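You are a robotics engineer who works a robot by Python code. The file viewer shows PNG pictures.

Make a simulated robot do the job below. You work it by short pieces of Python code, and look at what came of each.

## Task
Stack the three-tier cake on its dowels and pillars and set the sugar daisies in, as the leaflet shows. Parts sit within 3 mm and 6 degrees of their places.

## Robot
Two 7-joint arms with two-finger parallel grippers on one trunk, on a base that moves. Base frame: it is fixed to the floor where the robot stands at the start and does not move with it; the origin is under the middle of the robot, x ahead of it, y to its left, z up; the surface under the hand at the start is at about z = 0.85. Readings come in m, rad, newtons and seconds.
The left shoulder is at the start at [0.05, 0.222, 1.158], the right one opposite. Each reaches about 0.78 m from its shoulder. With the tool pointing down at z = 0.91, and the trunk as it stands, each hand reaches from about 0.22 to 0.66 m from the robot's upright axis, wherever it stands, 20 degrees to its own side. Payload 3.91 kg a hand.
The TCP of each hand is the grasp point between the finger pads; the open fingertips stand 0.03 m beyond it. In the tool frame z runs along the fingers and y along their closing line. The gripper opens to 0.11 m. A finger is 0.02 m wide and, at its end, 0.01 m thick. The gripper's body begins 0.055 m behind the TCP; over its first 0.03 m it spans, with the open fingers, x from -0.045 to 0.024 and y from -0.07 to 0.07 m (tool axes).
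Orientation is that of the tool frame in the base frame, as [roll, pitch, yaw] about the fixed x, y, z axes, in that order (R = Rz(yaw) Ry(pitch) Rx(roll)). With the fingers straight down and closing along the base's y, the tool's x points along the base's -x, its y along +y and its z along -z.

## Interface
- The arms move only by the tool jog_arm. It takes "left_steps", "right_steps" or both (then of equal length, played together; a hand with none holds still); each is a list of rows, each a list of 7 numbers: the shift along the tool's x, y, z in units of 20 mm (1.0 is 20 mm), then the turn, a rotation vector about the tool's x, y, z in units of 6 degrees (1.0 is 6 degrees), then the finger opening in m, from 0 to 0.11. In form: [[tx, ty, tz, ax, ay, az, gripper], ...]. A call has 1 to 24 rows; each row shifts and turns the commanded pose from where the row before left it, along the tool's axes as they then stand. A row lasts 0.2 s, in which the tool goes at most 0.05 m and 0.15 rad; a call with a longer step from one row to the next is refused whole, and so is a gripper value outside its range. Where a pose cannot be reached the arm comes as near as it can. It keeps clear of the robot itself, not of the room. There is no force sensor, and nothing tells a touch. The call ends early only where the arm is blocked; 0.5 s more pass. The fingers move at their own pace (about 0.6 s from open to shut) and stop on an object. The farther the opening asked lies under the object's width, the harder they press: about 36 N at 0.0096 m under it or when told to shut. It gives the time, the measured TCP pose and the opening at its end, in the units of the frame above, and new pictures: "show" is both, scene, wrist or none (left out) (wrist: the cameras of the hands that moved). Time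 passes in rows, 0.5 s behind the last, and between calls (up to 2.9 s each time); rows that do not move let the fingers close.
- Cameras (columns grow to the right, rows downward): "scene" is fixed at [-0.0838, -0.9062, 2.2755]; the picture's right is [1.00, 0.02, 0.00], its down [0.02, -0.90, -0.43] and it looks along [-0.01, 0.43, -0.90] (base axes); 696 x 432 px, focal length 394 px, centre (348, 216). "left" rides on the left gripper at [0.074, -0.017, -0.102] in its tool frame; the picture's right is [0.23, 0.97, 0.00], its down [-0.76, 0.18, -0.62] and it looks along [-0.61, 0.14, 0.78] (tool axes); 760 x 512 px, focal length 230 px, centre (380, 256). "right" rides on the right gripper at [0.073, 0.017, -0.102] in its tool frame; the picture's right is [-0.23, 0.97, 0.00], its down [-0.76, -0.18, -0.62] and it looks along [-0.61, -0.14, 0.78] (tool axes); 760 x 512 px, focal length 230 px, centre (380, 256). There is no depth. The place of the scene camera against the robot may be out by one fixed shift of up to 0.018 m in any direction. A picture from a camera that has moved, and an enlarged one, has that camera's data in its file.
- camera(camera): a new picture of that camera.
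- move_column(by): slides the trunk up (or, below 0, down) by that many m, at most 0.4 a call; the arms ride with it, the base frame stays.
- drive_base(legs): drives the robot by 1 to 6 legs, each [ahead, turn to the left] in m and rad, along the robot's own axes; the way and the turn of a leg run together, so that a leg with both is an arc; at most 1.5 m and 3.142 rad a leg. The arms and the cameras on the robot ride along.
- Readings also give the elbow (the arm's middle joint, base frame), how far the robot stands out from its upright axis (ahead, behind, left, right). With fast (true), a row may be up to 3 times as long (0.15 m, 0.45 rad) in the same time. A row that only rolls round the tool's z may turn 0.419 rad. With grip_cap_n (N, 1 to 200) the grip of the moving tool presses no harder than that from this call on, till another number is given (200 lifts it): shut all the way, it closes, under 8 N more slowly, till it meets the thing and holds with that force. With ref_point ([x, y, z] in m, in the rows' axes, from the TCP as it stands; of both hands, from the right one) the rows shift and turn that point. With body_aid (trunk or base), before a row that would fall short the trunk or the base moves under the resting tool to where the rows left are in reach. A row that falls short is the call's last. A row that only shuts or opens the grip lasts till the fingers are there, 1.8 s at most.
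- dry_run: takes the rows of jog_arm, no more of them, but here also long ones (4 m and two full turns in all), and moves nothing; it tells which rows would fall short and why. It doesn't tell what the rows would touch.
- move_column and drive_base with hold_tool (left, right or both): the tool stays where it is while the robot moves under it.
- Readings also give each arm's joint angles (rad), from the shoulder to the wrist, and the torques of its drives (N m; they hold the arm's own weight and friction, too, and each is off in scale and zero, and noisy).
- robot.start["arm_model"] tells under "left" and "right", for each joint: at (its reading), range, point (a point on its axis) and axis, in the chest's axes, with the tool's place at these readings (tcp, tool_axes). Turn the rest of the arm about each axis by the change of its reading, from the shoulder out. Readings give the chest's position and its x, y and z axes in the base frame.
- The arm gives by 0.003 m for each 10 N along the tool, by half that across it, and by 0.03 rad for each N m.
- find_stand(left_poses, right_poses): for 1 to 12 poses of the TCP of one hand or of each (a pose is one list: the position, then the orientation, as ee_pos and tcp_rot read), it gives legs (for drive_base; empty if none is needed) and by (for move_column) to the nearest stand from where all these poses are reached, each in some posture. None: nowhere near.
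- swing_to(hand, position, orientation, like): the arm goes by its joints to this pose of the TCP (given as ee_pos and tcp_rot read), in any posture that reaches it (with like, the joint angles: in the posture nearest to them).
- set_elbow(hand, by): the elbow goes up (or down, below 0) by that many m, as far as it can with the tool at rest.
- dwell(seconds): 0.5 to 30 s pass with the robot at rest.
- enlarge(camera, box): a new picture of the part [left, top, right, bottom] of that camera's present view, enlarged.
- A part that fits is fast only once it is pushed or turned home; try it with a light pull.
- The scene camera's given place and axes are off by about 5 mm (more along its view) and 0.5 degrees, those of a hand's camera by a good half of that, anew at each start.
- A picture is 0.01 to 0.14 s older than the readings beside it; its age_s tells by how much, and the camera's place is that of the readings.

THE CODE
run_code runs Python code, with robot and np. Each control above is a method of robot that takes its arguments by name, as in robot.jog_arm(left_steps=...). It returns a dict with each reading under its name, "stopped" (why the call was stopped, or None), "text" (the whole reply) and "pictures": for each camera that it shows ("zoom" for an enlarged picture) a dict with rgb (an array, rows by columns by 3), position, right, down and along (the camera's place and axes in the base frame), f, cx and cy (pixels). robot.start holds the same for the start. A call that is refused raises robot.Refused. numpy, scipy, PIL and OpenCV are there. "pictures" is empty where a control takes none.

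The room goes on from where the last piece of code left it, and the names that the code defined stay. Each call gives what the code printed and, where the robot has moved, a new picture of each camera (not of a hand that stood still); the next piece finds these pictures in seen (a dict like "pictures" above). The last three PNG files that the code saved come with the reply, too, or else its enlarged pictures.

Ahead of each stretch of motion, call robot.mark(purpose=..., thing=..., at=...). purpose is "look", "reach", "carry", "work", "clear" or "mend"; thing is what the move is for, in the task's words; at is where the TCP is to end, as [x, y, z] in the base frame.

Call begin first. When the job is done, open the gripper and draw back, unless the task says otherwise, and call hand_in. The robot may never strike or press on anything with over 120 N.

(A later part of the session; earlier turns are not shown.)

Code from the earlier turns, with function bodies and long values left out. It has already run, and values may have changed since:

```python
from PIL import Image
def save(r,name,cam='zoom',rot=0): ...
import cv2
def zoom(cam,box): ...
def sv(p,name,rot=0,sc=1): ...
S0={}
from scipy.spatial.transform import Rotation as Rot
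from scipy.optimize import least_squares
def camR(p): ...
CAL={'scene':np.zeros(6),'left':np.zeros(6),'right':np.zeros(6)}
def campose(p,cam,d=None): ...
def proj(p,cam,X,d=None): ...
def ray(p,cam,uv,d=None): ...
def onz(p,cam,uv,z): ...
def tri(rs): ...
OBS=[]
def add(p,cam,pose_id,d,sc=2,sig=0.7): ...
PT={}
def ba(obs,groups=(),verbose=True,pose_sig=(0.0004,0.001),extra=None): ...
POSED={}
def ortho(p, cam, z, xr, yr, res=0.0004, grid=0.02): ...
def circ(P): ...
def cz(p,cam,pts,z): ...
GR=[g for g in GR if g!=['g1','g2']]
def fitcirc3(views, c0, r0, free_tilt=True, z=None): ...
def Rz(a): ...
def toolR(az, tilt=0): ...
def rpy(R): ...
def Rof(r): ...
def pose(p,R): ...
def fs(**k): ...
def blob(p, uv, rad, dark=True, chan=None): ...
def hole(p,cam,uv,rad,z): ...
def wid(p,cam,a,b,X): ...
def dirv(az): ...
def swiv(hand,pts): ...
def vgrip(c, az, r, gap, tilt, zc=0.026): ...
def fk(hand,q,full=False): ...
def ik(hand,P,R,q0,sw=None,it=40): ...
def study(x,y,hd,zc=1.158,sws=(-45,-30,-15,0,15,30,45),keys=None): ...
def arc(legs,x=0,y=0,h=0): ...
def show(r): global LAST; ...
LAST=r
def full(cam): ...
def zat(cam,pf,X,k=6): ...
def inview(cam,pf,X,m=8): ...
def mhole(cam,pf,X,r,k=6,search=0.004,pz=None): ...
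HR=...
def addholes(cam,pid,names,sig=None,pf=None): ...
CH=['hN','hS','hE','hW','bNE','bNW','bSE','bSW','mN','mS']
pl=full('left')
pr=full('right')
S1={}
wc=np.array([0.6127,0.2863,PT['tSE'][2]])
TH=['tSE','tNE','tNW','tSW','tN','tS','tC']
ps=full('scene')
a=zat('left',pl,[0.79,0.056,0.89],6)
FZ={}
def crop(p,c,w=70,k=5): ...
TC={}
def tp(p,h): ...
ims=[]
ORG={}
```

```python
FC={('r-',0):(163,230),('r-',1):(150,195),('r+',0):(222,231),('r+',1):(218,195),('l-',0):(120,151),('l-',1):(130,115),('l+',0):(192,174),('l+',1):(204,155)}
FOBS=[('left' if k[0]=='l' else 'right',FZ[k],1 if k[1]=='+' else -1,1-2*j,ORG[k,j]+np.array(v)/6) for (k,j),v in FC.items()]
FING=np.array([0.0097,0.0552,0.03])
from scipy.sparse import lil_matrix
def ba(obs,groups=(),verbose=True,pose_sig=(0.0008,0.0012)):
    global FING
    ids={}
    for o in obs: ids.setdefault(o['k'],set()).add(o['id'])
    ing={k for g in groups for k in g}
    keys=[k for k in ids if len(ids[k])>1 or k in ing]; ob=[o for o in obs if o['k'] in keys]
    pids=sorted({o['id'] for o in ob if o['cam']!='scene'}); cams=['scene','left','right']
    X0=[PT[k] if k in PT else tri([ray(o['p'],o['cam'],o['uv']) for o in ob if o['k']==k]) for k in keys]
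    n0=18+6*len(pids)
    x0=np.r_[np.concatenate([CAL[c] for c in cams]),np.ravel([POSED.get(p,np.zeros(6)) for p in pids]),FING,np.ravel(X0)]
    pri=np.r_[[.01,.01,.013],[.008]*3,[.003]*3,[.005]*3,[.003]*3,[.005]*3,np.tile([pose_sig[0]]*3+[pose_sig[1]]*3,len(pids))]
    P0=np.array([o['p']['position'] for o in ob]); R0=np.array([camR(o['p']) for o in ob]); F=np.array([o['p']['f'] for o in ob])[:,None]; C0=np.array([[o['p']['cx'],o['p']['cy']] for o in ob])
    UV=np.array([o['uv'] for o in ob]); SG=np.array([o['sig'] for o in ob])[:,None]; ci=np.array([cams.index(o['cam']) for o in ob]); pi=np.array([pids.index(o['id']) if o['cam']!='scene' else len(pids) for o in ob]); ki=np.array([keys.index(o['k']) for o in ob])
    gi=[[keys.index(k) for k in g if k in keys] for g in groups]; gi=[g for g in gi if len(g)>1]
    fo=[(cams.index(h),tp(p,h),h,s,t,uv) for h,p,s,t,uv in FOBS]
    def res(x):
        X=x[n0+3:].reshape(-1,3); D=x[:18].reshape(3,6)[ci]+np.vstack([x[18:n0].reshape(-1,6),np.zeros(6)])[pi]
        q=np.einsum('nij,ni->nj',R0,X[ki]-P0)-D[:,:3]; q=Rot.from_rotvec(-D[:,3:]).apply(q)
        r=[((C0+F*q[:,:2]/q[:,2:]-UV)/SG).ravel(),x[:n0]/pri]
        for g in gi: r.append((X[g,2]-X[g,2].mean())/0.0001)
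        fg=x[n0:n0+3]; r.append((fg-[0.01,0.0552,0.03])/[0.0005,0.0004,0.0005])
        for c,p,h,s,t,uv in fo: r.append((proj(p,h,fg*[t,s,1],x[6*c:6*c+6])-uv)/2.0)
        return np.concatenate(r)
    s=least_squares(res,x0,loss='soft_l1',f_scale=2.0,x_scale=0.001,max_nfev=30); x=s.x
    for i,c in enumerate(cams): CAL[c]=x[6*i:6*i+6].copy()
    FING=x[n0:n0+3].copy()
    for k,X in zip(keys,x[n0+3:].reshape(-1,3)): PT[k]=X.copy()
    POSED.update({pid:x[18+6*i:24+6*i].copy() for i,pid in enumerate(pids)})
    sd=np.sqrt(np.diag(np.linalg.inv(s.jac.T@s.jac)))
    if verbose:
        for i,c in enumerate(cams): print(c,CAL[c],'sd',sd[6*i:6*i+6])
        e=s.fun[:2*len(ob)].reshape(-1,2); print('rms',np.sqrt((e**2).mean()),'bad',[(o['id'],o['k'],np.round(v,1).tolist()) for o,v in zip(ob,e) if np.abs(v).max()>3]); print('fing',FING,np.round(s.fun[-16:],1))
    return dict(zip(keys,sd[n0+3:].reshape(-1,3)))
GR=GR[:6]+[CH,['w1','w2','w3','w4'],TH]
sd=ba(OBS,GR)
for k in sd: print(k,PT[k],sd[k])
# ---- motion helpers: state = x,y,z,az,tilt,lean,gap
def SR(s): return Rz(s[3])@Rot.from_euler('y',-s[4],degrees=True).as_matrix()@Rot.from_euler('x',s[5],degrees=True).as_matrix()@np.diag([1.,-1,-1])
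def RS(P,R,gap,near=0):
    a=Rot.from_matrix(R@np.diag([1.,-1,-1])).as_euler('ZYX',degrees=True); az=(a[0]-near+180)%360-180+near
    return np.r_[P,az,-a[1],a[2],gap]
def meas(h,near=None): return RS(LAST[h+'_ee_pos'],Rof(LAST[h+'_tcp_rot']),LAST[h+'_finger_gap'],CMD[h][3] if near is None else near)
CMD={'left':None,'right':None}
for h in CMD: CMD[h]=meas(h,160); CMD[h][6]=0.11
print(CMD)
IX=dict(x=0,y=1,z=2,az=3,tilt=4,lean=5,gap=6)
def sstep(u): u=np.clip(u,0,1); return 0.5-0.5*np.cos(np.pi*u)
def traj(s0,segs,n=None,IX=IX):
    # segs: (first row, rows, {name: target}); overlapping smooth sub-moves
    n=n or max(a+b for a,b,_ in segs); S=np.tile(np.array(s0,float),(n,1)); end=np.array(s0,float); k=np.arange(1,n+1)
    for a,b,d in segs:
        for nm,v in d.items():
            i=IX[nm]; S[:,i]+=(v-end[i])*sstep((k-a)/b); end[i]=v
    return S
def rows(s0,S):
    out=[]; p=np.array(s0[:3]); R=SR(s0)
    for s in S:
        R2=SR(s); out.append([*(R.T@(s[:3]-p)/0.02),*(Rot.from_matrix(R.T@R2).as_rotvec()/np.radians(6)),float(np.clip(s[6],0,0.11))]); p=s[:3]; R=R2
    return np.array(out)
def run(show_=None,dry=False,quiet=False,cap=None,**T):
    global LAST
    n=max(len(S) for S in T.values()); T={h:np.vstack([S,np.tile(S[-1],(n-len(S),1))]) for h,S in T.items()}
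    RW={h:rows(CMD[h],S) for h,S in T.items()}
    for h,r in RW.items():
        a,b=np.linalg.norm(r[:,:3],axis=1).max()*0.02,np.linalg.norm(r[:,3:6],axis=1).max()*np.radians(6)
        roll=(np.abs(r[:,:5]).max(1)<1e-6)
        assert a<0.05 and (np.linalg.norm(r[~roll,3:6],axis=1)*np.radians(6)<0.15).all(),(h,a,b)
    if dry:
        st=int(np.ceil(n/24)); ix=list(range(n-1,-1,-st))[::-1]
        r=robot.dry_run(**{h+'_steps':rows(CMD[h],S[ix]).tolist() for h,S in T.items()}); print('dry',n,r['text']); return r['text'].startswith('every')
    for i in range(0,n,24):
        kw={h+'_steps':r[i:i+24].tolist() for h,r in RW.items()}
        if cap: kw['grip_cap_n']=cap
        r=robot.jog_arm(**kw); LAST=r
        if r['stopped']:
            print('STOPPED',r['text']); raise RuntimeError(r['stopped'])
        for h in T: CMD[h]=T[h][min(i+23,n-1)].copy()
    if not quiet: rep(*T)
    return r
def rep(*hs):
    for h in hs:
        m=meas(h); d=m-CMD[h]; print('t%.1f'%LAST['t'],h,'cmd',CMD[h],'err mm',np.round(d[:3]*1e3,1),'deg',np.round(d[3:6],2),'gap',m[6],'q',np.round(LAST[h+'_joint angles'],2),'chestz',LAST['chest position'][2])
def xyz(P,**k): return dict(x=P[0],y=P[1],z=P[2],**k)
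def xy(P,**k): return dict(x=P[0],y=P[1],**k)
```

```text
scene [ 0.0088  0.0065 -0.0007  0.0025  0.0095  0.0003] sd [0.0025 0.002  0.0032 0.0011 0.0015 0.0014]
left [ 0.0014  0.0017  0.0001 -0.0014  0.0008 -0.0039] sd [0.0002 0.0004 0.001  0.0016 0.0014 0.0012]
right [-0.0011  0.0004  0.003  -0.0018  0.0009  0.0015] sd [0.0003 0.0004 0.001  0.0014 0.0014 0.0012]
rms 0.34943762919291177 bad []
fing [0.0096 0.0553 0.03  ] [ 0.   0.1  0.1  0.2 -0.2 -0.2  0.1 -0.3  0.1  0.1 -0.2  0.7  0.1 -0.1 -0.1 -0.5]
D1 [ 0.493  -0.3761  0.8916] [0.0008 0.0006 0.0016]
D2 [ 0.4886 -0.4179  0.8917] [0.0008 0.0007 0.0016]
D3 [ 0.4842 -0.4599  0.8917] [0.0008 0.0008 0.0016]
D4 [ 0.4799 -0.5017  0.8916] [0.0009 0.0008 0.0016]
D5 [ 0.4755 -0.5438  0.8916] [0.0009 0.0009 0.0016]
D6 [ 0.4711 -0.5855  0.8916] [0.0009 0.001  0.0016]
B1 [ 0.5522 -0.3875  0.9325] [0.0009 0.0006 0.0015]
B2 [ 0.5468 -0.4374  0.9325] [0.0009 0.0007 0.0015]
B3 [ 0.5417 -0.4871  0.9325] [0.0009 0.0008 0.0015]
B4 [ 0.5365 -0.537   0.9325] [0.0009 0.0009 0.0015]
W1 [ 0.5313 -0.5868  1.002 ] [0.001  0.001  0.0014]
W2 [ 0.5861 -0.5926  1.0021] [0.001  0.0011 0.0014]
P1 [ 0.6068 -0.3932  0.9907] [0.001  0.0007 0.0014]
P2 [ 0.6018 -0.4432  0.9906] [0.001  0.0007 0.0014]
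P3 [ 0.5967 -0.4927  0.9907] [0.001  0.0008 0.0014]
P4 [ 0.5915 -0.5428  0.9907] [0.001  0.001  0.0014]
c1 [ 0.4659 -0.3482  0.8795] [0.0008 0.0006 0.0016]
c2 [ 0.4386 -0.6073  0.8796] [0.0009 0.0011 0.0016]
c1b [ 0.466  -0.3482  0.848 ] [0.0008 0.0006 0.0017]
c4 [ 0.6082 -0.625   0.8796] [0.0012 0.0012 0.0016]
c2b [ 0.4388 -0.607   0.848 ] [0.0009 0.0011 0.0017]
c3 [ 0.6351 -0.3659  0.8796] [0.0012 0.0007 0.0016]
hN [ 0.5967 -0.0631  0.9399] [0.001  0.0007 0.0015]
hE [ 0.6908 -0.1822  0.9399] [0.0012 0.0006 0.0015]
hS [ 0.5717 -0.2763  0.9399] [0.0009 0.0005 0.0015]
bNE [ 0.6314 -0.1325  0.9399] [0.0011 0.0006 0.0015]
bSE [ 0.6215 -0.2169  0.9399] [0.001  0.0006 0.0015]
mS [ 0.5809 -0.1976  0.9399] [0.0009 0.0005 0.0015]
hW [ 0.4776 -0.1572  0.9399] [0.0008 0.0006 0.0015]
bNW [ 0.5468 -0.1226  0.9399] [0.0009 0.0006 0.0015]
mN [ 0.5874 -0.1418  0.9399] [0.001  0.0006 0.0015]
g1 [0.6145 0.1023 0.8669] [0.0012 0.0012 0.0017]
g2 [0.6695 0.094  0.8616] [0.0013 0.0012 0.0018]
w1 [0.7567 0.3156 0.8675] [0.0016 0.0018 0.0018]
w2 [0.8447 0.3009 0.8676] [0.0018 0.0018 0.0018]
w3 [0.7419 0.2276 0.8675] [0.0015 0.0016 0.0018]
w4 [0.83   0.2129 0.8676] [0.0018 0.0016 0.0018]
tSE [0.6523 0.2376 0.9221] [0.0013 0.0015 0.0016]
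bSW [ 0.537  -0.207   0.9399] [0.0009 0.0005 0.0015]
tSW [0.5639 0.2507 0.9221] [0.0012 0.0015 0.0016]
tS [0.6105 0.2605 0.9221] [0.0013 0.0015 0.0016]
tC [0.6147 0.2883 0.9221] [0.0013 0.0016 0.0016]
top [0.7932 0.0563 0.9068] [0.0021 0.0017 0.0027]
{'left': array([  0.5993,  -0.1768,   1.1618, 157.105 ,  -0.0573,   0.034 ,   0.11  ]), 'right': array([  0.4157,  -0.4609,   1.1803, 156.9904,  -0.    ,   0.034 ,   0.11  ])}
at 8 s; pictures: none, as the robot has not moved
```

```python
def chest():
    return np.array(LAST['chest position']),np.array(LAST['chest axes']).T
def toC(P,R):
    c,A=chest(); return A.T@(np.array(P)-c),A.T@R
def fkW(h,q):
    c,A=chest(); P,R,pts,ax=fk(h,q,True); return c+A@P,A@R,c+pts@A.T
tgt=np.array([0.552,-0.3875,1.12,-6,0,0,0.11])
q0=np.array(LAST['right_joint angles'])
for sw in (5,15,25):
    q1,e,m=ik('right',*toC(tgt[:3],SR(tgt)),[2.0,0.9,-2.0,1.8,-1.3,1.4,0.45],sw); print(sw,q1,m.min())
q1,e,m=ik('right',*toC(tgt[:3],SR(tgt)),[2.0,0.9,-2.0,1.8,-1.3,1.4,0.45],15)
for u in np.linspace(0,1,11):
    P,R,pts=fkW('right',q0+(q1-q0)*u); print(np.round(P,3),np.round(R[:,2],2),np.round(pts[3],2))
S=traj(CMD['left'],[(0,9,dict(x=0.68,y=0.09,z=1.12,az=155,tilt=0,lean=0))]); run(dry=True,left=S)
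```

```text
5 [ 2.0945  0.9134 -1.777   1.687  -1.2315  1.7449  0.4732] 0.26218603523785866
15 [ 2.2858  0.8711 -2.0437  1.687  -1.1243  1.6237  0.4228] 0.38340163216255174
25 [ 2.4446  0.7993 -2.28    1.687  -1.01    1.5078  0.359 ] 0.2856550598187404
[ 0.416 -0.461  1.18 ] [-0.  0. -1.] [ 0.14 -0.46  1.28]
[ 0.393 -0.485  1.162] [ 0.07  0.09 -0.99] [ 0.11 -0.46  1.26]
[ 0.385 -0.495  1.137] [ 0.14  0.2  -0.97] [ 0.1  -0.47  1.22]
[ 0.395 -0.493  1.11 ] [ 0.19  0.3  -0.94] [ 0.1  -0.47  1.19]
[ 0.419 -0.48   1.088] [ 0.21  0.39 -0.9 ] [ 0.12 -0.48  1.16]
[ 0.451 -0.457  1.076] [ 0.2   0.45 -0.87] [ 0.15 -0.49  1.14]
[ 0.484 -0.43   1.072] [ 0.16  0.46 -0.87] [ 0.18 -0.49  1.15]
[ 0.513 -0.403  1.076] [ 0.1   0.43 -0.9 ] [ 0.22 -0.5   1.16]
[ 0.535 -0.383  1.085] [ 0.05  0.33 -0.94] [ 0.25 -0.49  1.19]
[ 0.548 -0.377  1.099] [ 0.02  0.19 -0.98] [ 0.27 -0.48  1.24]
[ 0.552 -0.388  1.12 ] [ 0. -0. -1.] [ 0.27 -0.46  1.29]
dry 9 every row is in reach
at 8 s; pictures: scene
```

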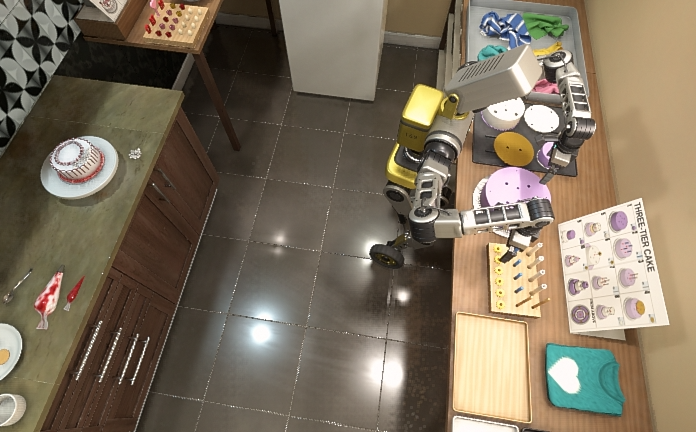

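```python
robot.mark(purpose='clear',thing='left hand, to wait over the gold board',at=[0.68,0.09,1.12])
run(left=S)
robot.mark(purpose='reach',thing='blue dowel',at=[0.552,-0.3875,0.951])
r=robot.swing_to(hand='right',position=tgt[:3].tolist(),orientation=rpy(SR(tgt)),like=q1.tolist()); LAST=r; print(r['text'])
CMD['right']=tgt.copy(); rep('left','right')
```

```text
t10.3 left cmd [  0.68   0.09   1.12 155.     0.     0.     0.11] err mm [ 0.2 -0.2  0.1] deg [ 0.16 -0.06 -0.15] gap 0.1103 q [ 2.09  0.98 -1.67  1.99 -1.17  1.76 -2.14] chestz 1.1598
t: 16.0
left_ee_pos: [0.6803, 0.0898, 1.12]
left_tcp_rot: [3.139, 0.001, 2.708]
left_finger_gap: 0.1103
left_joint angles: [2.101, 0.977, -1.679, 1.984, -1.166, 1.756, -2.145]
left_joint torques: [9.38, -1.67, 4.11, -3.26, 0.18, 0.05, 0.0]
left_elbow: [0.6232, 0.3666, 1.2512]
right_ee_pos: [0.5523, -0.3875, 1.1188]
right_tcp_rot: [-3.141, 0.002, -0.102]
right_finger_gap: 0.11
right_joint angles: [2.222, 0.888, -1.957, 1.682, -1.161, 1.667, 0.435]
right_joint torques: [9.7, -3.61, 8.65, -2.52, 0.04, 0.0, 0.03]
right_elbow: [0.279, -0.4663, 1.2738]
trunk travel left (down, up): [-0.4, 0.082]
robot x, y, heading: [0.252, 0.0272, -0.402]
stands out: [0.54, 0.293, 0.521, 0.512]
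chest position: [0.251, 0.0253, 1.1582]
chest axes: [[0.9204, -0.3911, 0.0], [0.3911, 0.9204, 0.0], [0.0, 0.0, 1.0]]
t16.0 left cmd [  0.68   0.09   1.12 155.     0.     0.     0.11] err mm [ 0.3 -0.2  0. ] deg [ 0.16 -0.06 -0.15] gap 0.1103 q [ 2.1   0.98 -1.68  1.98 -1.17  1.76 -2.14] chestz 1.1582
t16.0 right cmd [ 0.552  -0.3875  1.12   -6.      0.      0.      0.11  ] err mm [ 0.3  0.  -1.2] deg [ 0.16 -0.11  0.03] gap 0.11 q [ 2.22  0.89 -1.96  1.68 -1.16  1.67  0.44] chestz 1.1582
at 16 s; pictures: scene, right, left
```

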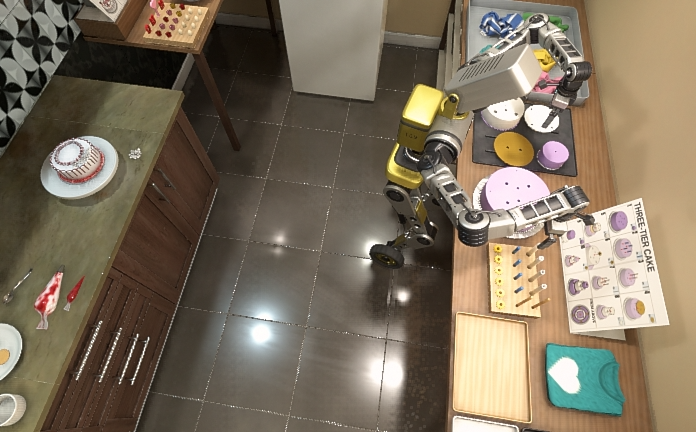

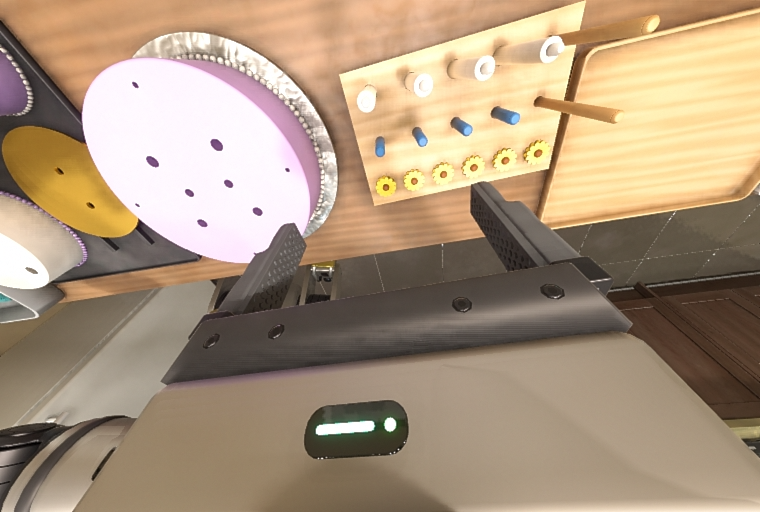

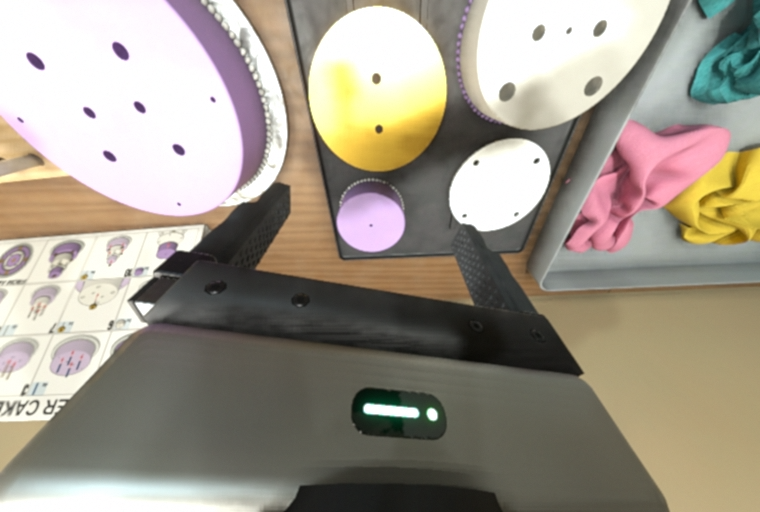

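```python
HR['top']=0.0026
pl=full('left'); pr=full('right')
addholes('right','r2',CH,pf=pr); addholes('left','l2',CH+TH+['w1','w2','w3','w4','top'],pf=pl); addholes('scene','s',['bSE','bSW','mS','hS','tNE','tNW','tN'])
S2={}
S2['R']=zoom('right',[330,50,520,215]); sv(S2['R'],'l1.png',0,2)
S2['R2']=zoom('right',[490,0,680,175]); sv(S2['R2'],'l2.png',0,2)
S2['L']=zoom('left',[280,0,480,175]); sv(S2['L'],'l3.png',0,2)
```

```text
right hN [-0.6  0.2] r 2.68 e 0.09 
right hS [-0.3  0.6] r 2.71 e 0.06 
right hE [-0.7  0.5] r 2.71 e 0.05 
right hW [-3.5  0.4] r 5.63 e 4.44 REJ
right bNE [-0.6  0.4] r 6.59 e 0.07 
right bNW [-0.4  0.3] r 6.57 e 0.10 
right bSE [-0.5  0.5] r 6.61 e 0.06 
right bSW [-0.3  0.4] r 6.58 e 0.08 
right mN [-0.5  0.4] r 5.48 e 0.07 
right mS [-0.5  0.4] r 5.49 e 0.06 
left hN [-1.  -1.8] r 2.68 e 0.05 
left hS [-1.  -2.2] r 2.65 e 0.07 
left hE [-0.8 -1.9] r 2.60 e 0.09 
left bNE [-0.9 -1.8] r 6.56 e 0.07 
left bNW [-1.  -1.9] r 6.62 e 0.07 
left bSE [-0.9 -2.1] r 6.55 e 0.09 
left bSW [-1.1 -2.1] r 6.59 e 0.07 
left mN [-1.  -1.9] r 5.48 e 0.07 
left mS [-1.  -2.1] r 5.48 e 0.07 
left tSE [-0.5 -0.9] r 8.63 e 0.20 
left tNE [1.7 1.7] r 8.58 e 0.09 
left tN [1.  0.7] r 5.91 e 0.06 
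left tS [-0.7 -0.8] r 5.92 e 0.06 
left tC [-0.8 -0.7] r 2.69 e 0.05 
left w1 [-0.5 -0.8] r 4.47 e 0.70 REJ
left w2 [-0.6 -0.8] r 4.44 e 0.27 
left w3 [-0.5 -0.8] r 4.62 e 0.52 
left w4 [-0.8 -0.8] r 4.48 e 0.58 
left top [-0.5 -1.6] r 2.58 e 0.06 
scene bSE [-3.6 -7.5] r 10.00 e 3.18 REJ
scene bSW [-0.  -0.1] r 6.40 e 0.17 
scene mS [-0. -0.] r 5.29 e 0.20 
scene hS [1.  5.3] r 4.10 e 2.26 REJ
scene tNE [3.8 7.4] r 12.59 e 6.95 REJ
scene tNW [ 2.  -0.7] r 13.75 e 9.34 REJ
scene tN [-1.7 -2.4] r 8.59 e 4.36 REJ
at 16 s; pictures: l1.png, l2.png, l3.png
```

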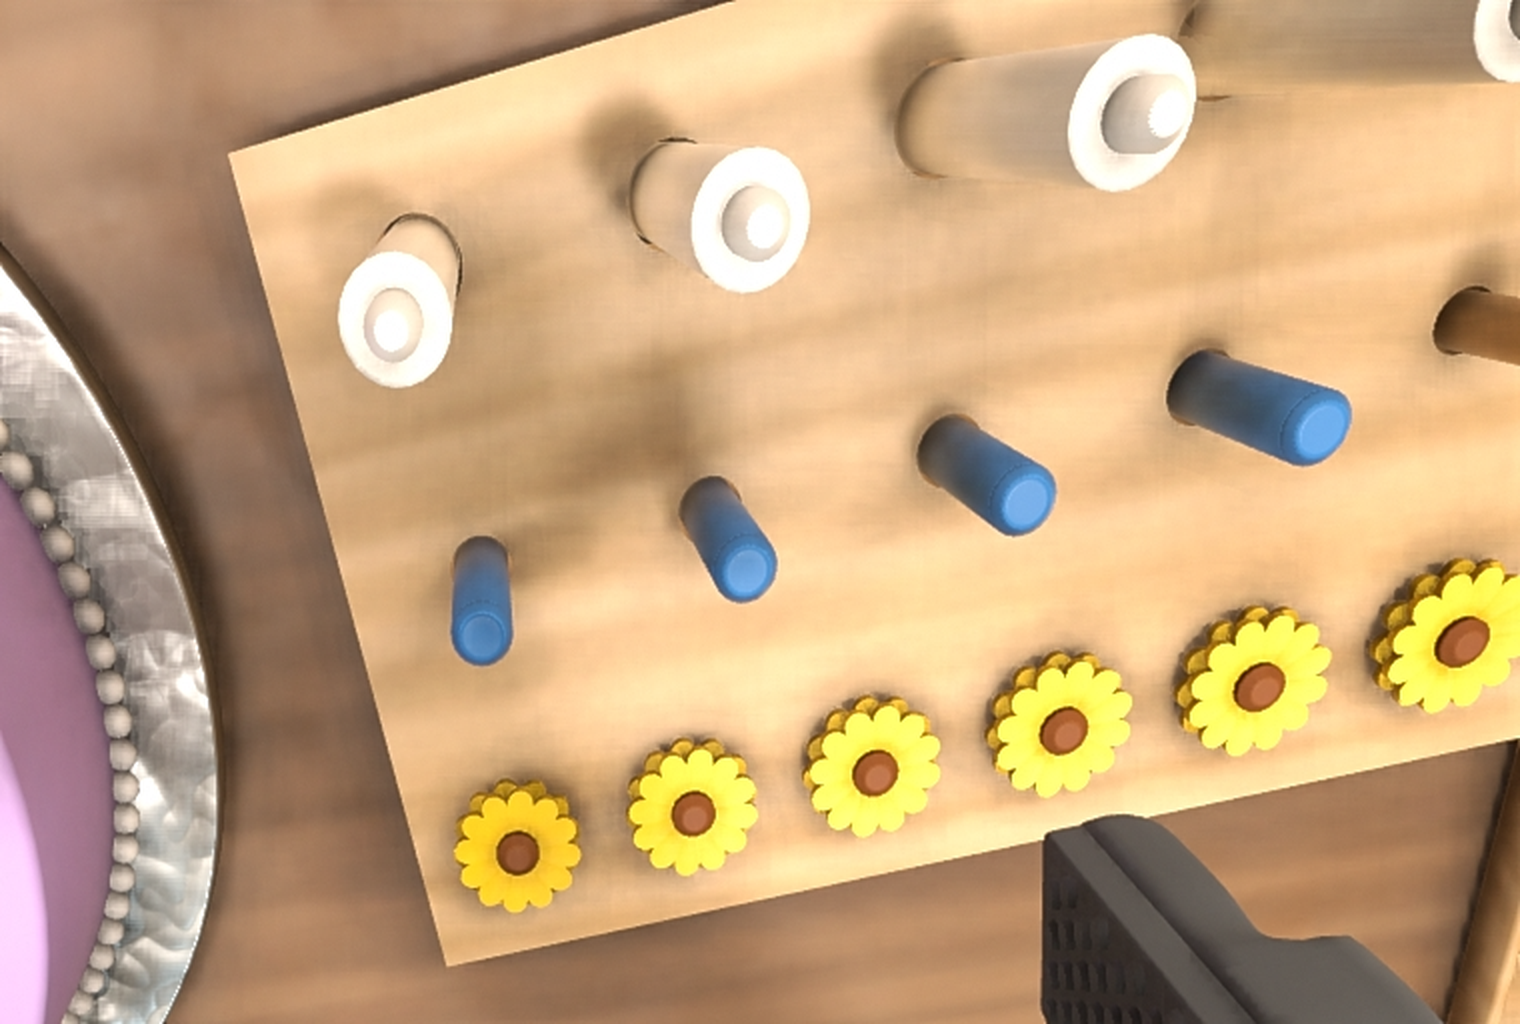

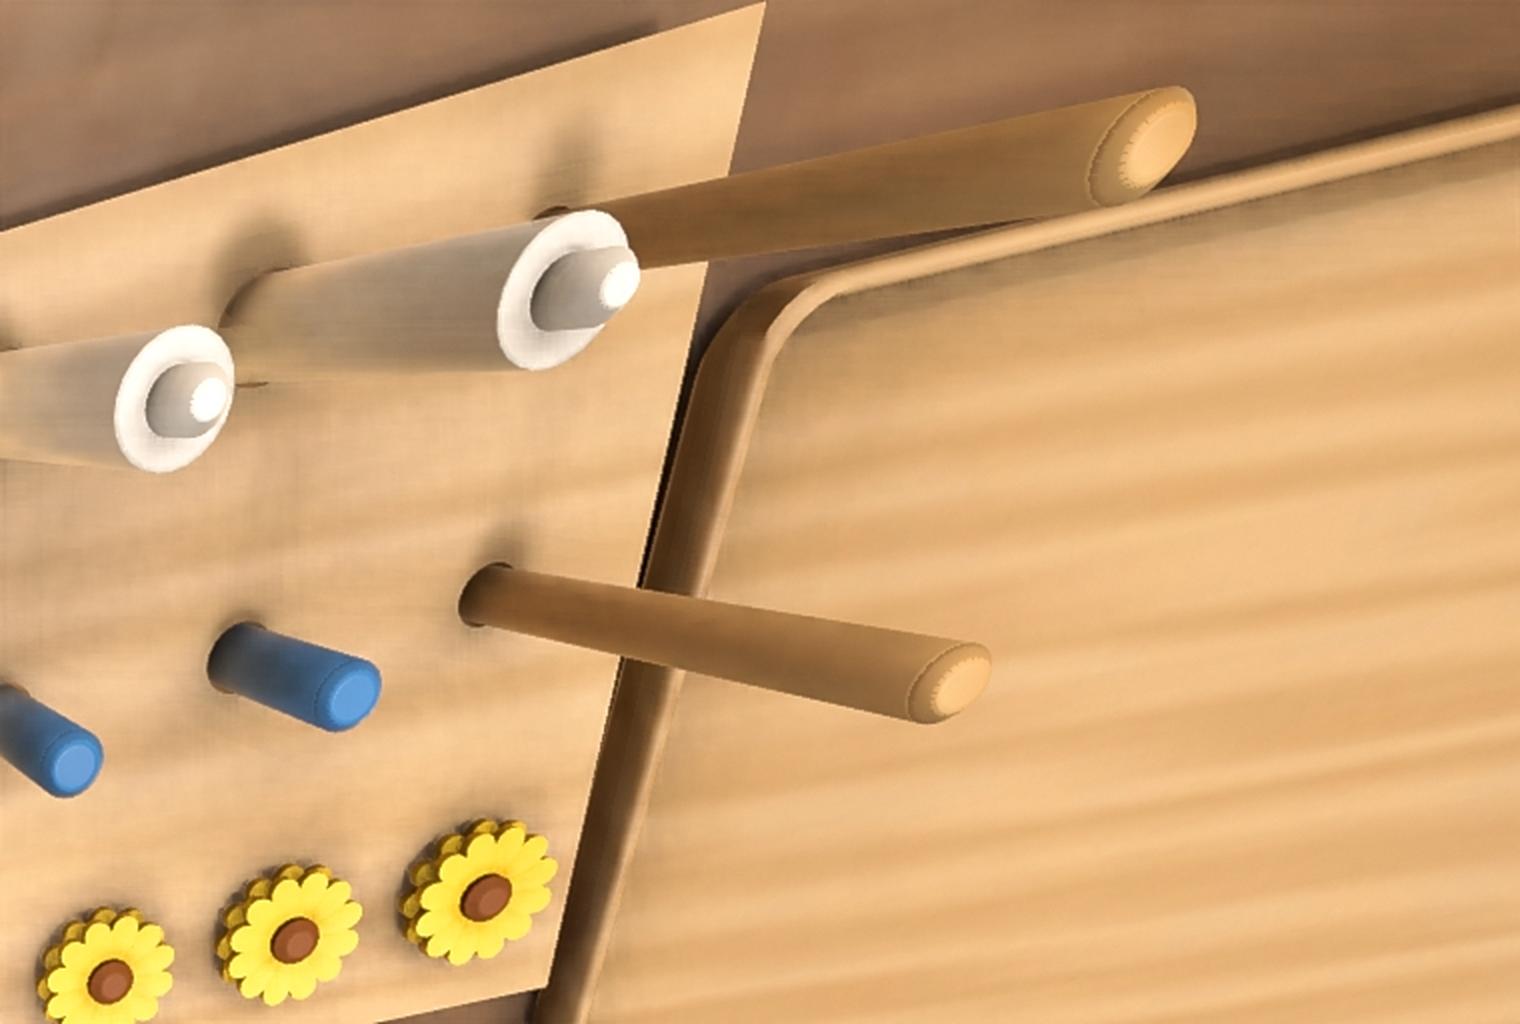

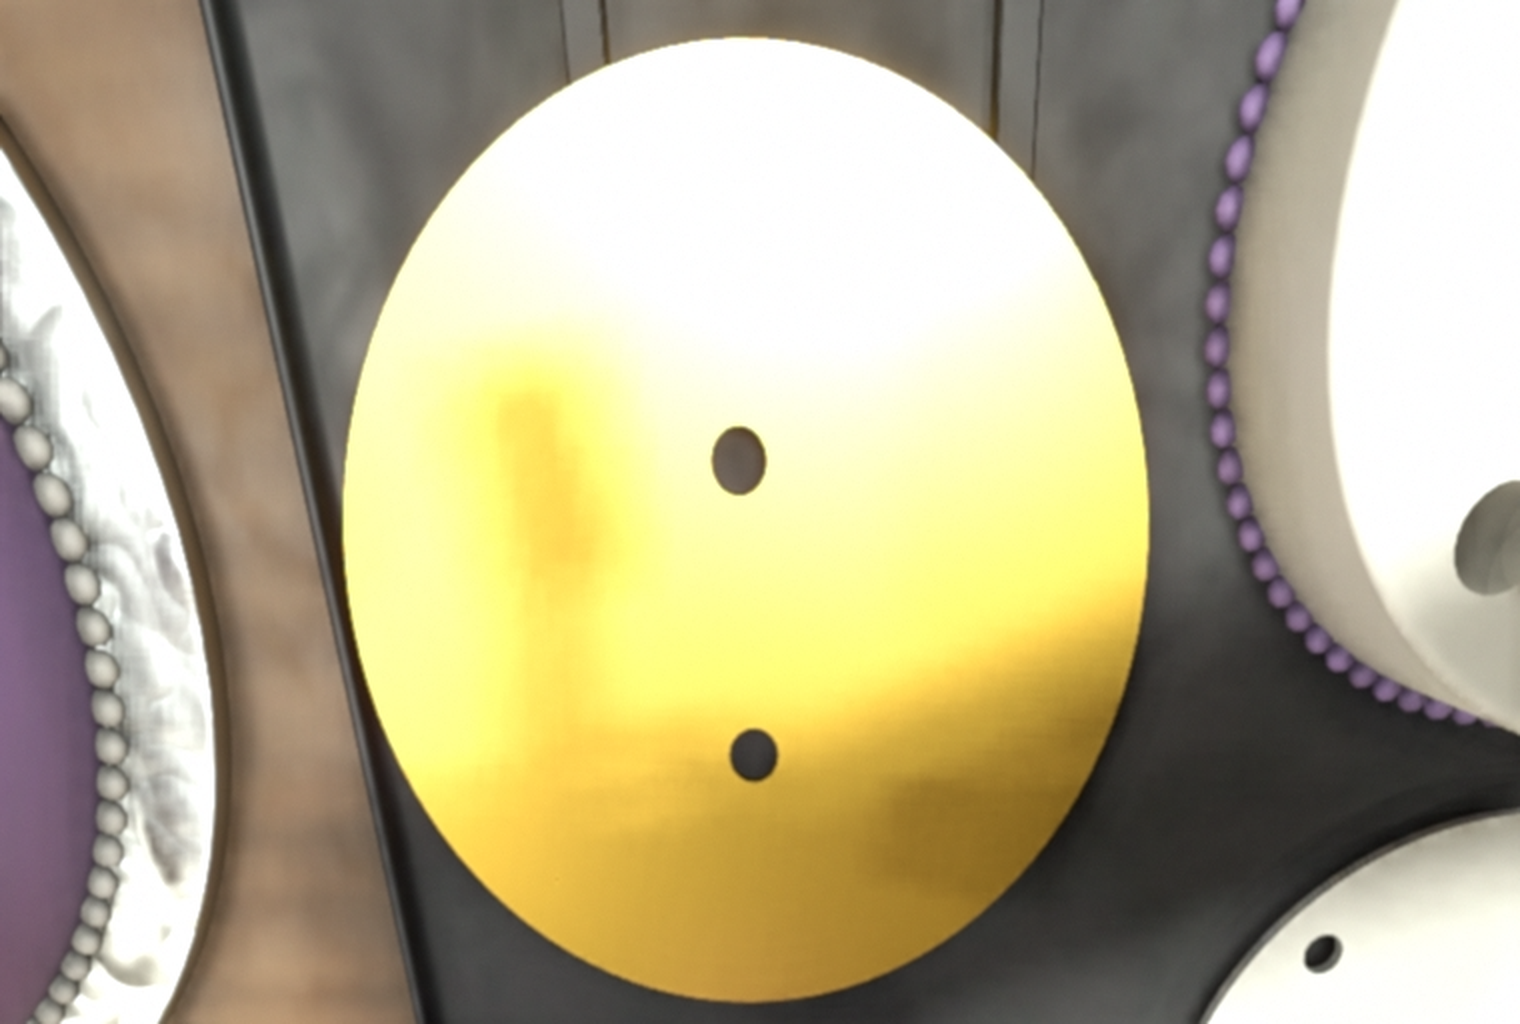

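```python
add(S2['R'],'right','r2',dict(D1=(517,855),D2=(694,816),D3=(877,775),D4=(1066,733),D5=(1263,688),D6=(1466,642),B1=(482,636),B2=(745,570),B3=(1026,501),B4=(1321,427),P1=(392,329),P2=(763,227),P3=(1167,115),c3=(229,154),c1=(447,967)))
add(S2['R2'],'right','r2',dict(P4=(620,284),W1=(961,682),W2=(1158,140),c4=(766,2)))
add(S2['L'],'left','l2',dict(g1=(739,460),g2=(754,756)),sig=0.5)
OBS=[o for o in OBS if not(o['id']=='l2' and o['k'] in('w2','w3','w4'))]
sd=ba(OBS,GR)
for k in ['B1','B2','B3','B4','W1','W2','P1','P4','D1','c1','c1b']+CH+['g1','g2','tC','tN','tS','top','w1']: print(k,PT[k],sd[k])
print(POSED)
def edges(p,cam,A,B,r,n=14,d=None,w=0.35):
    # fit silhouette edges of a rod whose axis is about A->B; returns points on left and right edges
    g=p['rgb'].astype('f4'); L=[[],[]]; o,_=campose(p,cam,d)
    from scipy.ndimage import map_coordinates,gaussian_filter1d
    for u in np.linspace(0,1,n):
        X=A+(B-A)*u; s=np.cross(B-A,X-o); s/=np.linalg.norm(s)
        for j,sg in enumerate((-1,1)):
            a=proj(p,cam,X+sg*s*r*(1-w),d); b=proj(p,cam,X+sg*s*r*(1+w),d); m=int(np.linalg.norm(b-a)*4)+2
            Q=a+(b-a)*np.linspace(0,1,m)[:,None]
            if Q.min()<2 or (Q>np.array(g.shape[1::-1])-2).any(): continue
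            V=np.array([map_coordinates(g[...,c],[Q[:,1]-.5,Q[:,0]-.5],order=1) for c in range(3)])
            G=np.linalg.norm(gaussian_filter1d(V,4,axis=1,order=1,mode='nearest'),axis=0); i=G.argmax()
            if 2<i<m-3: L[j].append(Q[i])
    return [np.array(l) for l in L]
for k,p,r,dz in [('B4',S2['R2'],.006,.035),('W1',S2['R2'],.005,.1),('W2',S2['R2'],.005,.04),('P4',S2['R2'],.008,.06)]:
    A=PT[k]-[0,0,0.008 if k[0]!='P' else 0.025]; E=edges(p,'right',A,PT[k]-[0,0,dz],r,d=CAL['right']+POSED['r2'])
    ds=[]
    for e in E:
        q=[]
        for uv in e:
            o,v=ray(p,'right',uv,CAL['right']+POSED['r2']); nn=np.cross(v,[0,0,1]); q.append((A-o)@nn/np.linalg.norm(nn))
        ds.append(np.median(q))
    print(k,np.array(ds)*1e3,'dia',abs(ds[0]-ds[1])*1e3)
for k,p,uv in [('P4',S2['R2'],(565,290)),('P3',S2['R'],(1133,112))]:
    o,v=ray(p,'right',np.array(uv)/2,CAL['right']+POSED['r2']); t=(PT[k][:2]-o[:2])@v[:2]/(v[:2]@v[:2]); print('shoulder',o+t*v)
```

```text
scene [0.0106 0.0062 0.0014 0.0025 0.009  0.0004] sd [0.0018 0.0015 0.0023 0.0008 0.001  0.0011]
left [ 0.0013  0.0017  0.0003 -0.0014  0.001  -0.0041] sd [0.0002 0.0004 0.0008 0.0011 0.0011 0.0011]
right [-0.001   0.0006  0.0031 -0.0009  0.0004  0.0017] sd [0.0002 0.0004 0.0008 0.0009 0.001  0.001 ]
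rms 0.3985092242927904 bad []
fing [0.0096 0.0553 0.03  ] [ 0.   0.2  0.1  0.2 -0.4 -0.3 -0.1 -0.5  0.   0.  -0.3  0.7  0.2  0.1  0.  -0.4]
B1 [ 0.552  -0.3871  0.9329] [0.0005 0.0005 0.001 ]
B2 [ 0.5467 -0.4369  0.9329] [0.0005 0.0005 0.001 ]
B3 [ 0.5416 -0.4867  0.9328] [0.0005 0.0006 0.001 ]
B4 [ 0.5364 -0.5365  0.9328] [0.0006 0.0006 0.001 ]
W1 [ 0.5314 -0.5863  1.0023] [0.0006 0.0007 0.001 ]
W2 [ 0.5861 -0.5921  1.0023] [0.0006 0.0007 0.001 ]
P1 [ 0.6067 -0.393   0.991 ] [0.0005 0.0005 0.001 ]
P4 [ 0.5911 -0.542   0.991 ] [0.0006 0.0007 0.0009]
D1 [ 0.4929 -0.3757  0.8922] [0.0005 0.0005 0.001 ]
c1 [ 0.4658 -0.3479  0.8802] [0.0005 0.0005 0.001 ]
c1b [ 0.4659 -0.348   0.8487] [0.0005 0.0005 0.0011]
hN [ 0.5962 -0.0635  0.9404] [0.0005 0.0005 0.001 ]
hS [ 0.5714 -0.2763  0.9404] [0.0005 0.0004 0.001 ]
hE [ 0.6902 -0.1823  0.9404] [0.0006 0.0005 0.001 ]
hW [ 0.4775 -0.1574  0.9404] [0.0005 0.0004 0.001 ]
bNE [ 0.6309 -0.1327  0.9404] [0.0005 0.0004 0.001 ]
bNW [ 0.5465 -0.1228  0.9404] [0.0005 0.0004 0.001 ]
bSE [ 0.621  -0.217   0.9404] [0.0005 0.0004 0.001 ]
bSW [ 0.5367 -0.2071  0.9404] [0.0005 0.0004 0.001 ]
mN [ 0.587  -0.1421  0.9404] [0.0005 0.0004 0.001 ]
mS [ 0.5805 -0.1977  0.9404] [0.0005 0.0004 0.001 ]
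g1 [0.614  0.1018 0.8674] [0.0007 0.0007 0.0011]
g2 [0.6692 0.0937 0.8618] [0.0007 0.0007 0.0011]
tC [0.6142 0.2873 0.9226] [0.0008 0.001  0.0011]
tN [0.6183 0.315  0.9226] [0.0008 0.001  0.0011]
tS [0.6101 0.2596 0.9226] [0.0008 0.0009 0.001 ]
top [0.7922 0.0556 0.9074] [0.0008 0.0007 0.001 ]
w1 [0.756  0.3146 0.868 ] [0.001  0.0012 0.0012]
{'l0': array([ 0.0002, -0.0004, -0.0006,  0.0009,  0.0005,  0.0017]), 'r0': array([ 0.0003,  0.001 ,  0.0007, -0.0005,  0.0015, -0.0011]), 'l1': array([-0.0006, -0.0005,  0.0002,  0.    , -0.0003, -0.001 ]), 'r1': array([ 0.0003,  0.0001, -0.0001, -0.0003, -0.0004,  0.0008]), 'l2': array([ 0.0007, -0.0004,  0.0005, -0.0005, -0.0001, -0.0003]), 'r2': array([ 0.0007,  0.0006, -0.0004,  0.0004, -0.0005,  0.001 ])}
B4 [ 5.7002 -6.1041] dia 11.804367535343928
W1 [ 4.5293 -5.3452] dia 9.874513176922713
W2 [ 4.6464 -5.4053] dia 10.051696122558067
P4 [ 7.5782 -7.7671] dia 15.345330248144897
shoulder [ 0.5912 -0.542   0.979 ]
shoulder [ 0.5965 -0.4922  0.979 ]
at 16 s; pictures: none, as the robot has not moved
```

```python
B=PT['B1']
S=traj(CMD['right'],[(0,9,xyz(B+[0,0,0.017])),(0,4,dict(gap=0.028))])
run(right=S)
pr=full('right')
def tooldraw(p,h,pts,col=(255,0,0)):
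    im=p['rgb'].copy()
    for u in proj(tp(p,h),h,np.array(pts)): cv2.circle(im,tuple(np.round((u-.5)*16).astype(int).tolist()),16,col,-1,cv2.LINE_AA,4)
    return im
def ztool(h,Xt,k=4):
    pf=dict(TC[h],f=230.3,cx=380.,cy=256.); return zat(h,pf,Xt,k)
a=ztool('right',[0,0,0.04],4); sv(tooldraw(a,'right',[[0,0,0.017]]+[[0.006*np.cos(t),0.006*np.sin(t),0.019] for t in np.linspace(0,6.28,13)]+[[0.0065*np.cos(t),0.0065*np.sin(t),0.0697] for t in np.linspace(0,6.28,13)]),'l1.png',0,2)
```

```text
t18.2 right cmd [ 0.552  -0.3871  0.9499 -6.      0.      0.      0.028 ] err mm [ 0.9  0.9 -1.3] deg [ 0.16 -0.17  0.03] gap 0.0283 q [ 1.94  0.92 -2.12  1.81 -1.41  1.28  0.51] chestz 1.1579
at 18 s; pictures: scene, right, l1.png
```

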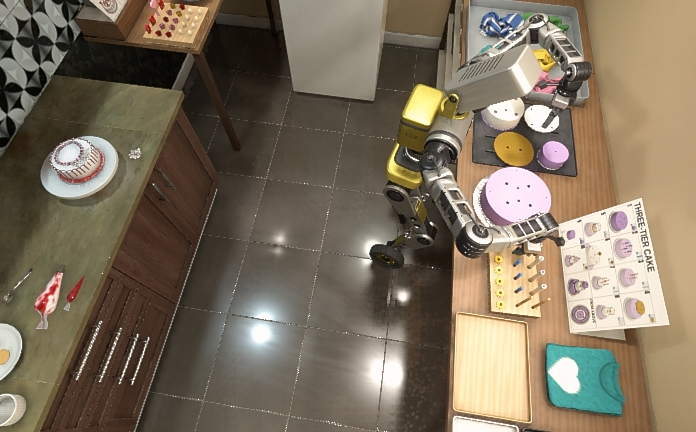

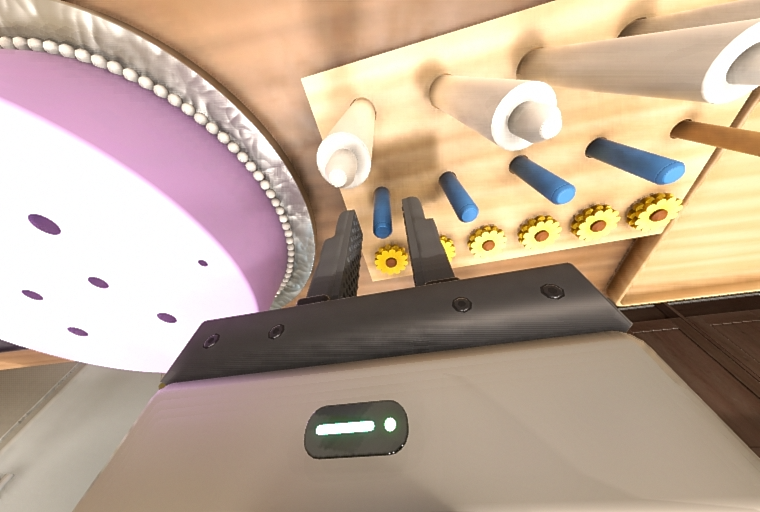

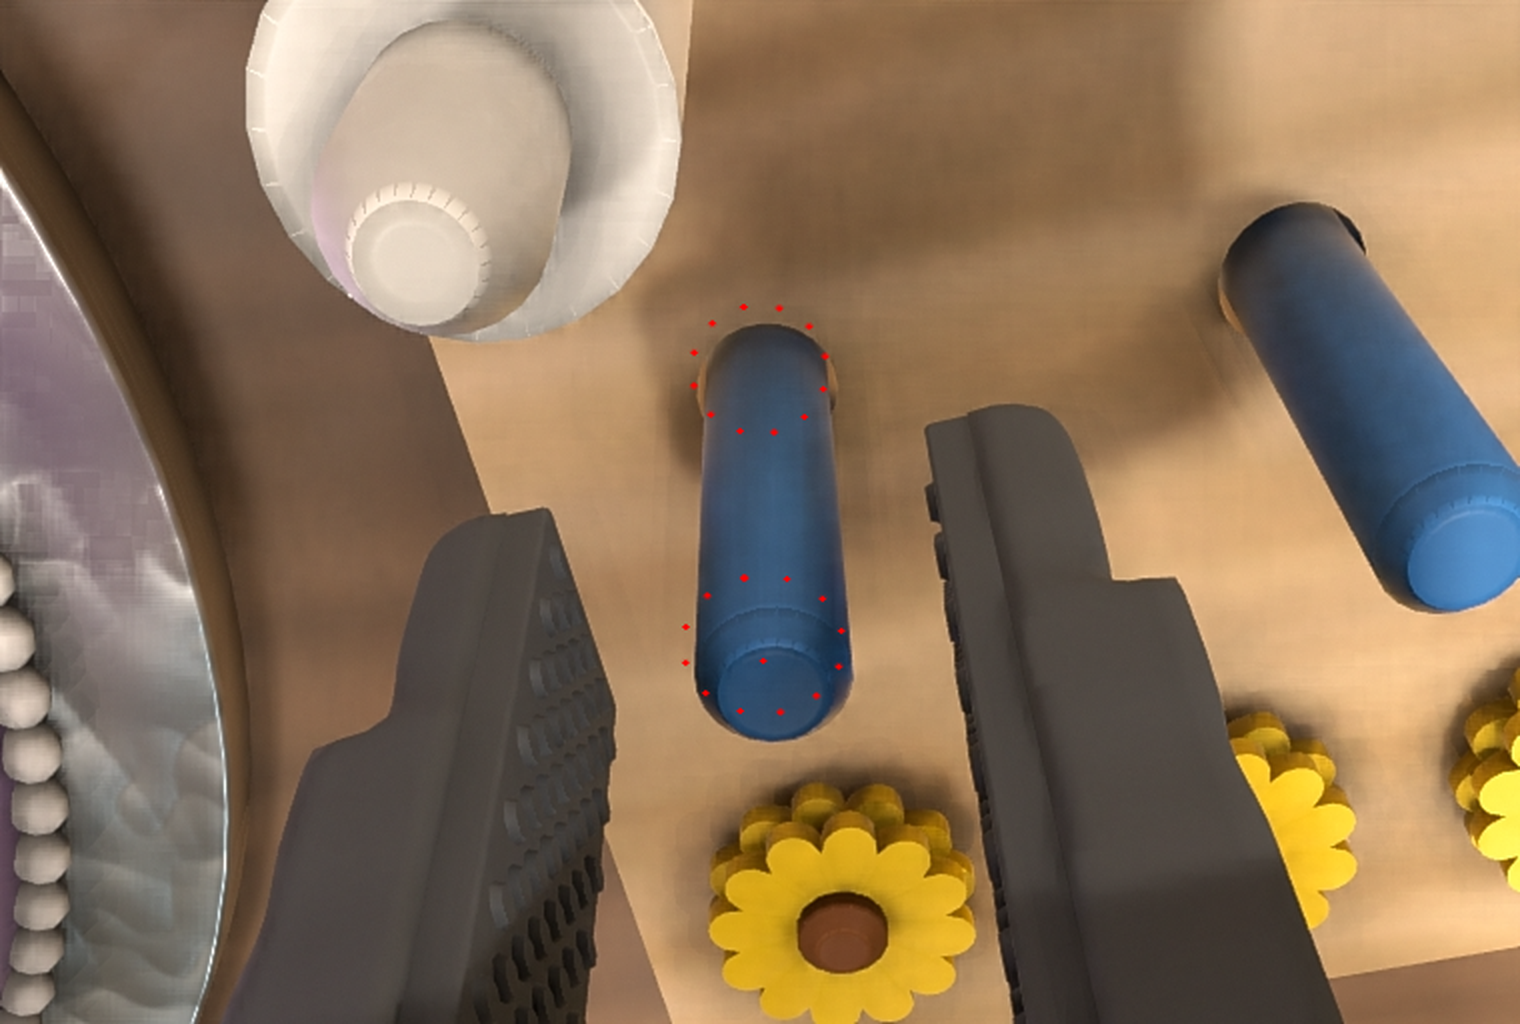

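```python
add(a,'right','r3',dict(B1=(770,693),B2=(1462,560),P1=(418,264),D1=(842,944)),sig=1)
b=zoom('right',[490,70,700,245]); sv(b,'l1.png',0,2)
addholes('right','r3',['bSE','bSW','mS','hS','mN','bNW'],pf=pr,sig=0.7)
def handpose(h,pf,pid):
    # true tool pose from the fitted camera pose
    o,R=campose(pf,h,CAL[h]+POSED.get(pid,0)); ot,Rt=campose(dict(TC[h]),h)
    Rw=R@Rt.T; return RS(o-Rw@ot,Rw,0,CMD[h][3])
sd=ba(OBS,GR)
print((handpose('right',pr,'r3')-CMD['right'])[:6]*[1e3,1e3,1e3,1,1,1], PT['B1'],PT['bSE'],POSED['r3'])
```

```text
right bSE [-0.4 -0.4] r 6.62 e 0.06 
right bSW [-0.3 -0.4] r 6.60 e 0.09 
right mS [-0.3 -0.4] r 5.51 e 0.07 
right hS [-0.3 -0.3] r 2.73 e 0.05 
right mN [-0.3 -0.4] r 5.49 e 0.07 
right bNW [-0.3 -0.4] r 6.57 e 0.09 
scene [0.0106 0.0059 0.0016 0.0025 0.0089 0.0006] sd [0.0017 0.0014 0.0022 0.0008 0.001  0.0011]
left [ 0.0014  0.0017  0.0002 -0.0012  0.0007 -0.0041] sd [0.0002 0.0004 0.0008 0.001  0.001  0.0011]
right [-0.001   0.0006  0.003  -0.0007  0.0004  0.0016] sd [0.0002 0.0004 0.0007 0.0008 0.001  0.001 ]
rms 0.41099965629275365 bad []
fing [0.0096 0.0553 0.03  ] [ 0.   0.1  0.1  0.2 -0.4 -0.3 -0.1 -0.4 -0.   0.1 -0.3  0.7  0.2  0.1  0.  -0.3]
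[ 2.0519  0.032  -0.7688  0.2139 -0.2157  0.0299] [ 0.5518 -0.3869  0.9332] [ 0.6209 -0.217   0.9405] [ 0.     -0.0001 -0.0004  0.0003  0.0002 -0.0004]
at 18 s; pictures: l1.png
```

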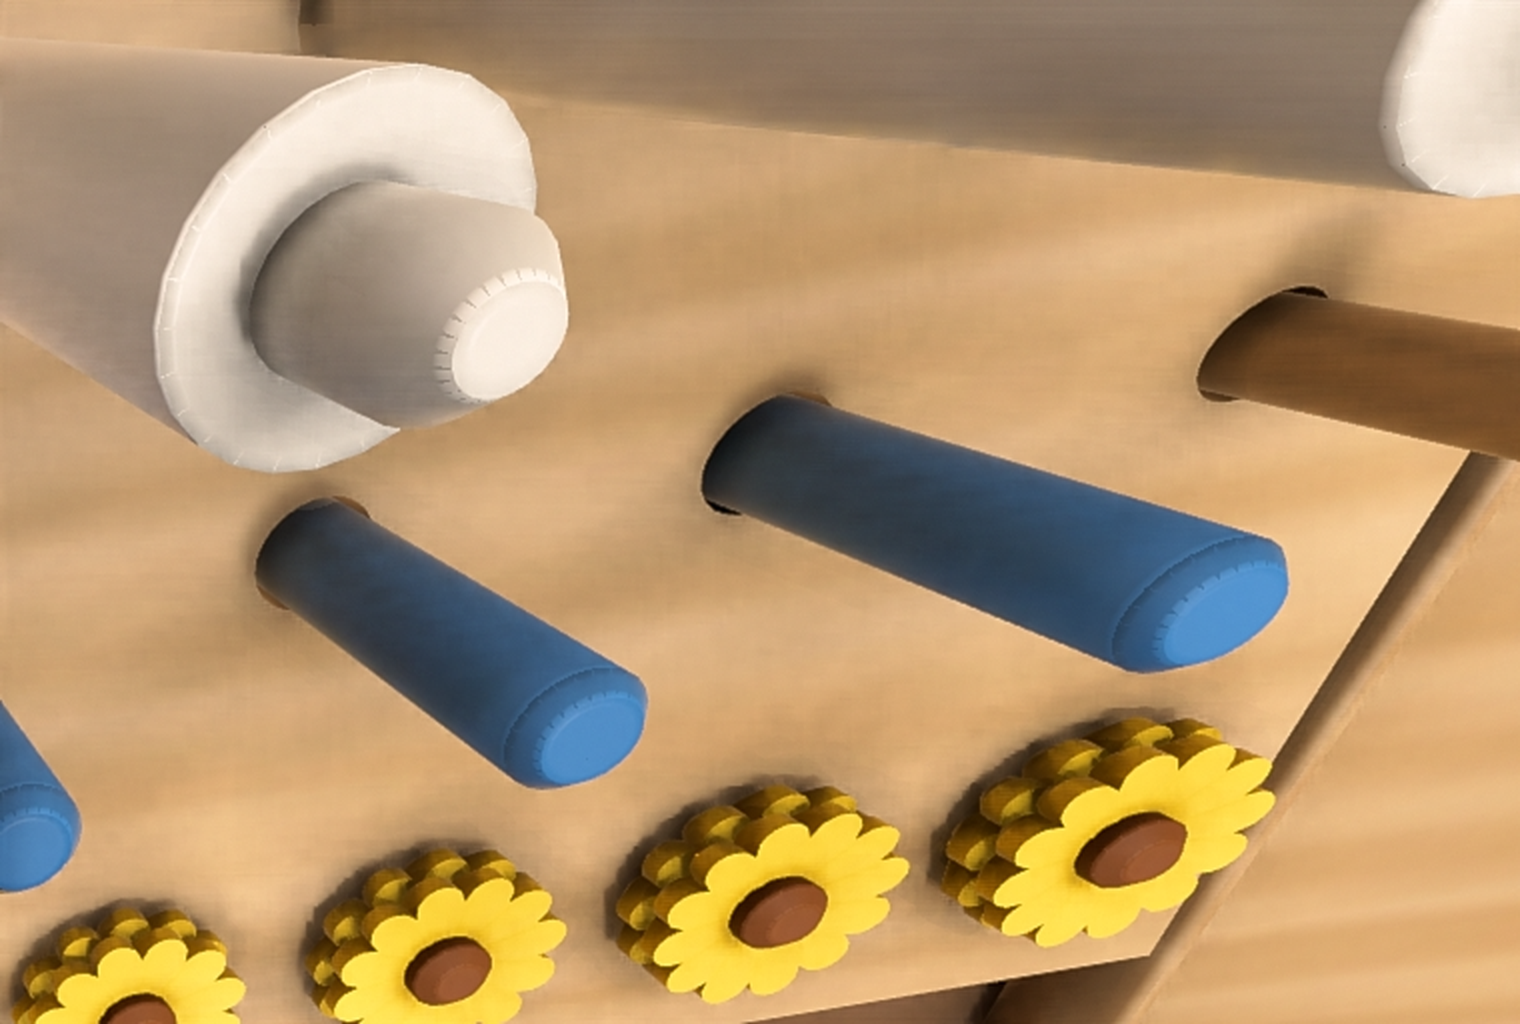

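```python
add(b,'right','r3',dict(B3=(591,737),B4=(1226,620),P2=(510,340)),sig=1)
H=PT['bSE']
robot.mark(purpose='carry',thing='blue dowel',at=[H[0],H[1],0.972])
S=traj(CMD['right'],[(0,1,dict(gap=0.003)),(3,8,dict(z=1.054)),(7,9,xy(H))])
print(np.round(S[:,:3],3).T)
run(right=S)
a=ztool('right',[0,0,0.075],5); sv(a,'l1.png',0,2)
pl=full('left'); b=zat('left',pl,H+[0,0,0.03],4); sv(b,'l2.png',0,2)
```

```text
[[ 0.552  0.552  0.552  0.552  0.552  0.552  0.552  0.554  0.56   0.569  0.58   0.592  0.604  0.613  0.619  0.621]
 [-0.387 -0.387 -0.387 -0.387 -0.387 -0.387 -0.387 -0.382 -0.367 -0.345 -0.317 -0.287 -0.26  -0.237 -0.222 -0.217]
 [ 0.95   0.95   0.95   0.954  0.965  0.982  1.002  1.022  1.039  1.05   1.054  1.054  1.054  1.054  1.054  1.054]]
t22.1 right cmd [ 0.6209 -0.217   1.054  -6.      0.      0.      0.003 ] err mm [ 0.4  0.2 -0.5] deg [ 0.16 -0.17  0.03] gap 0.0107 q [ 2.06  0.43 -1.92  1.68 -1.14  1.41  0.83] chestz 1.1579
at 22 s; pictures: scene, right, l1.png, l2.png
```

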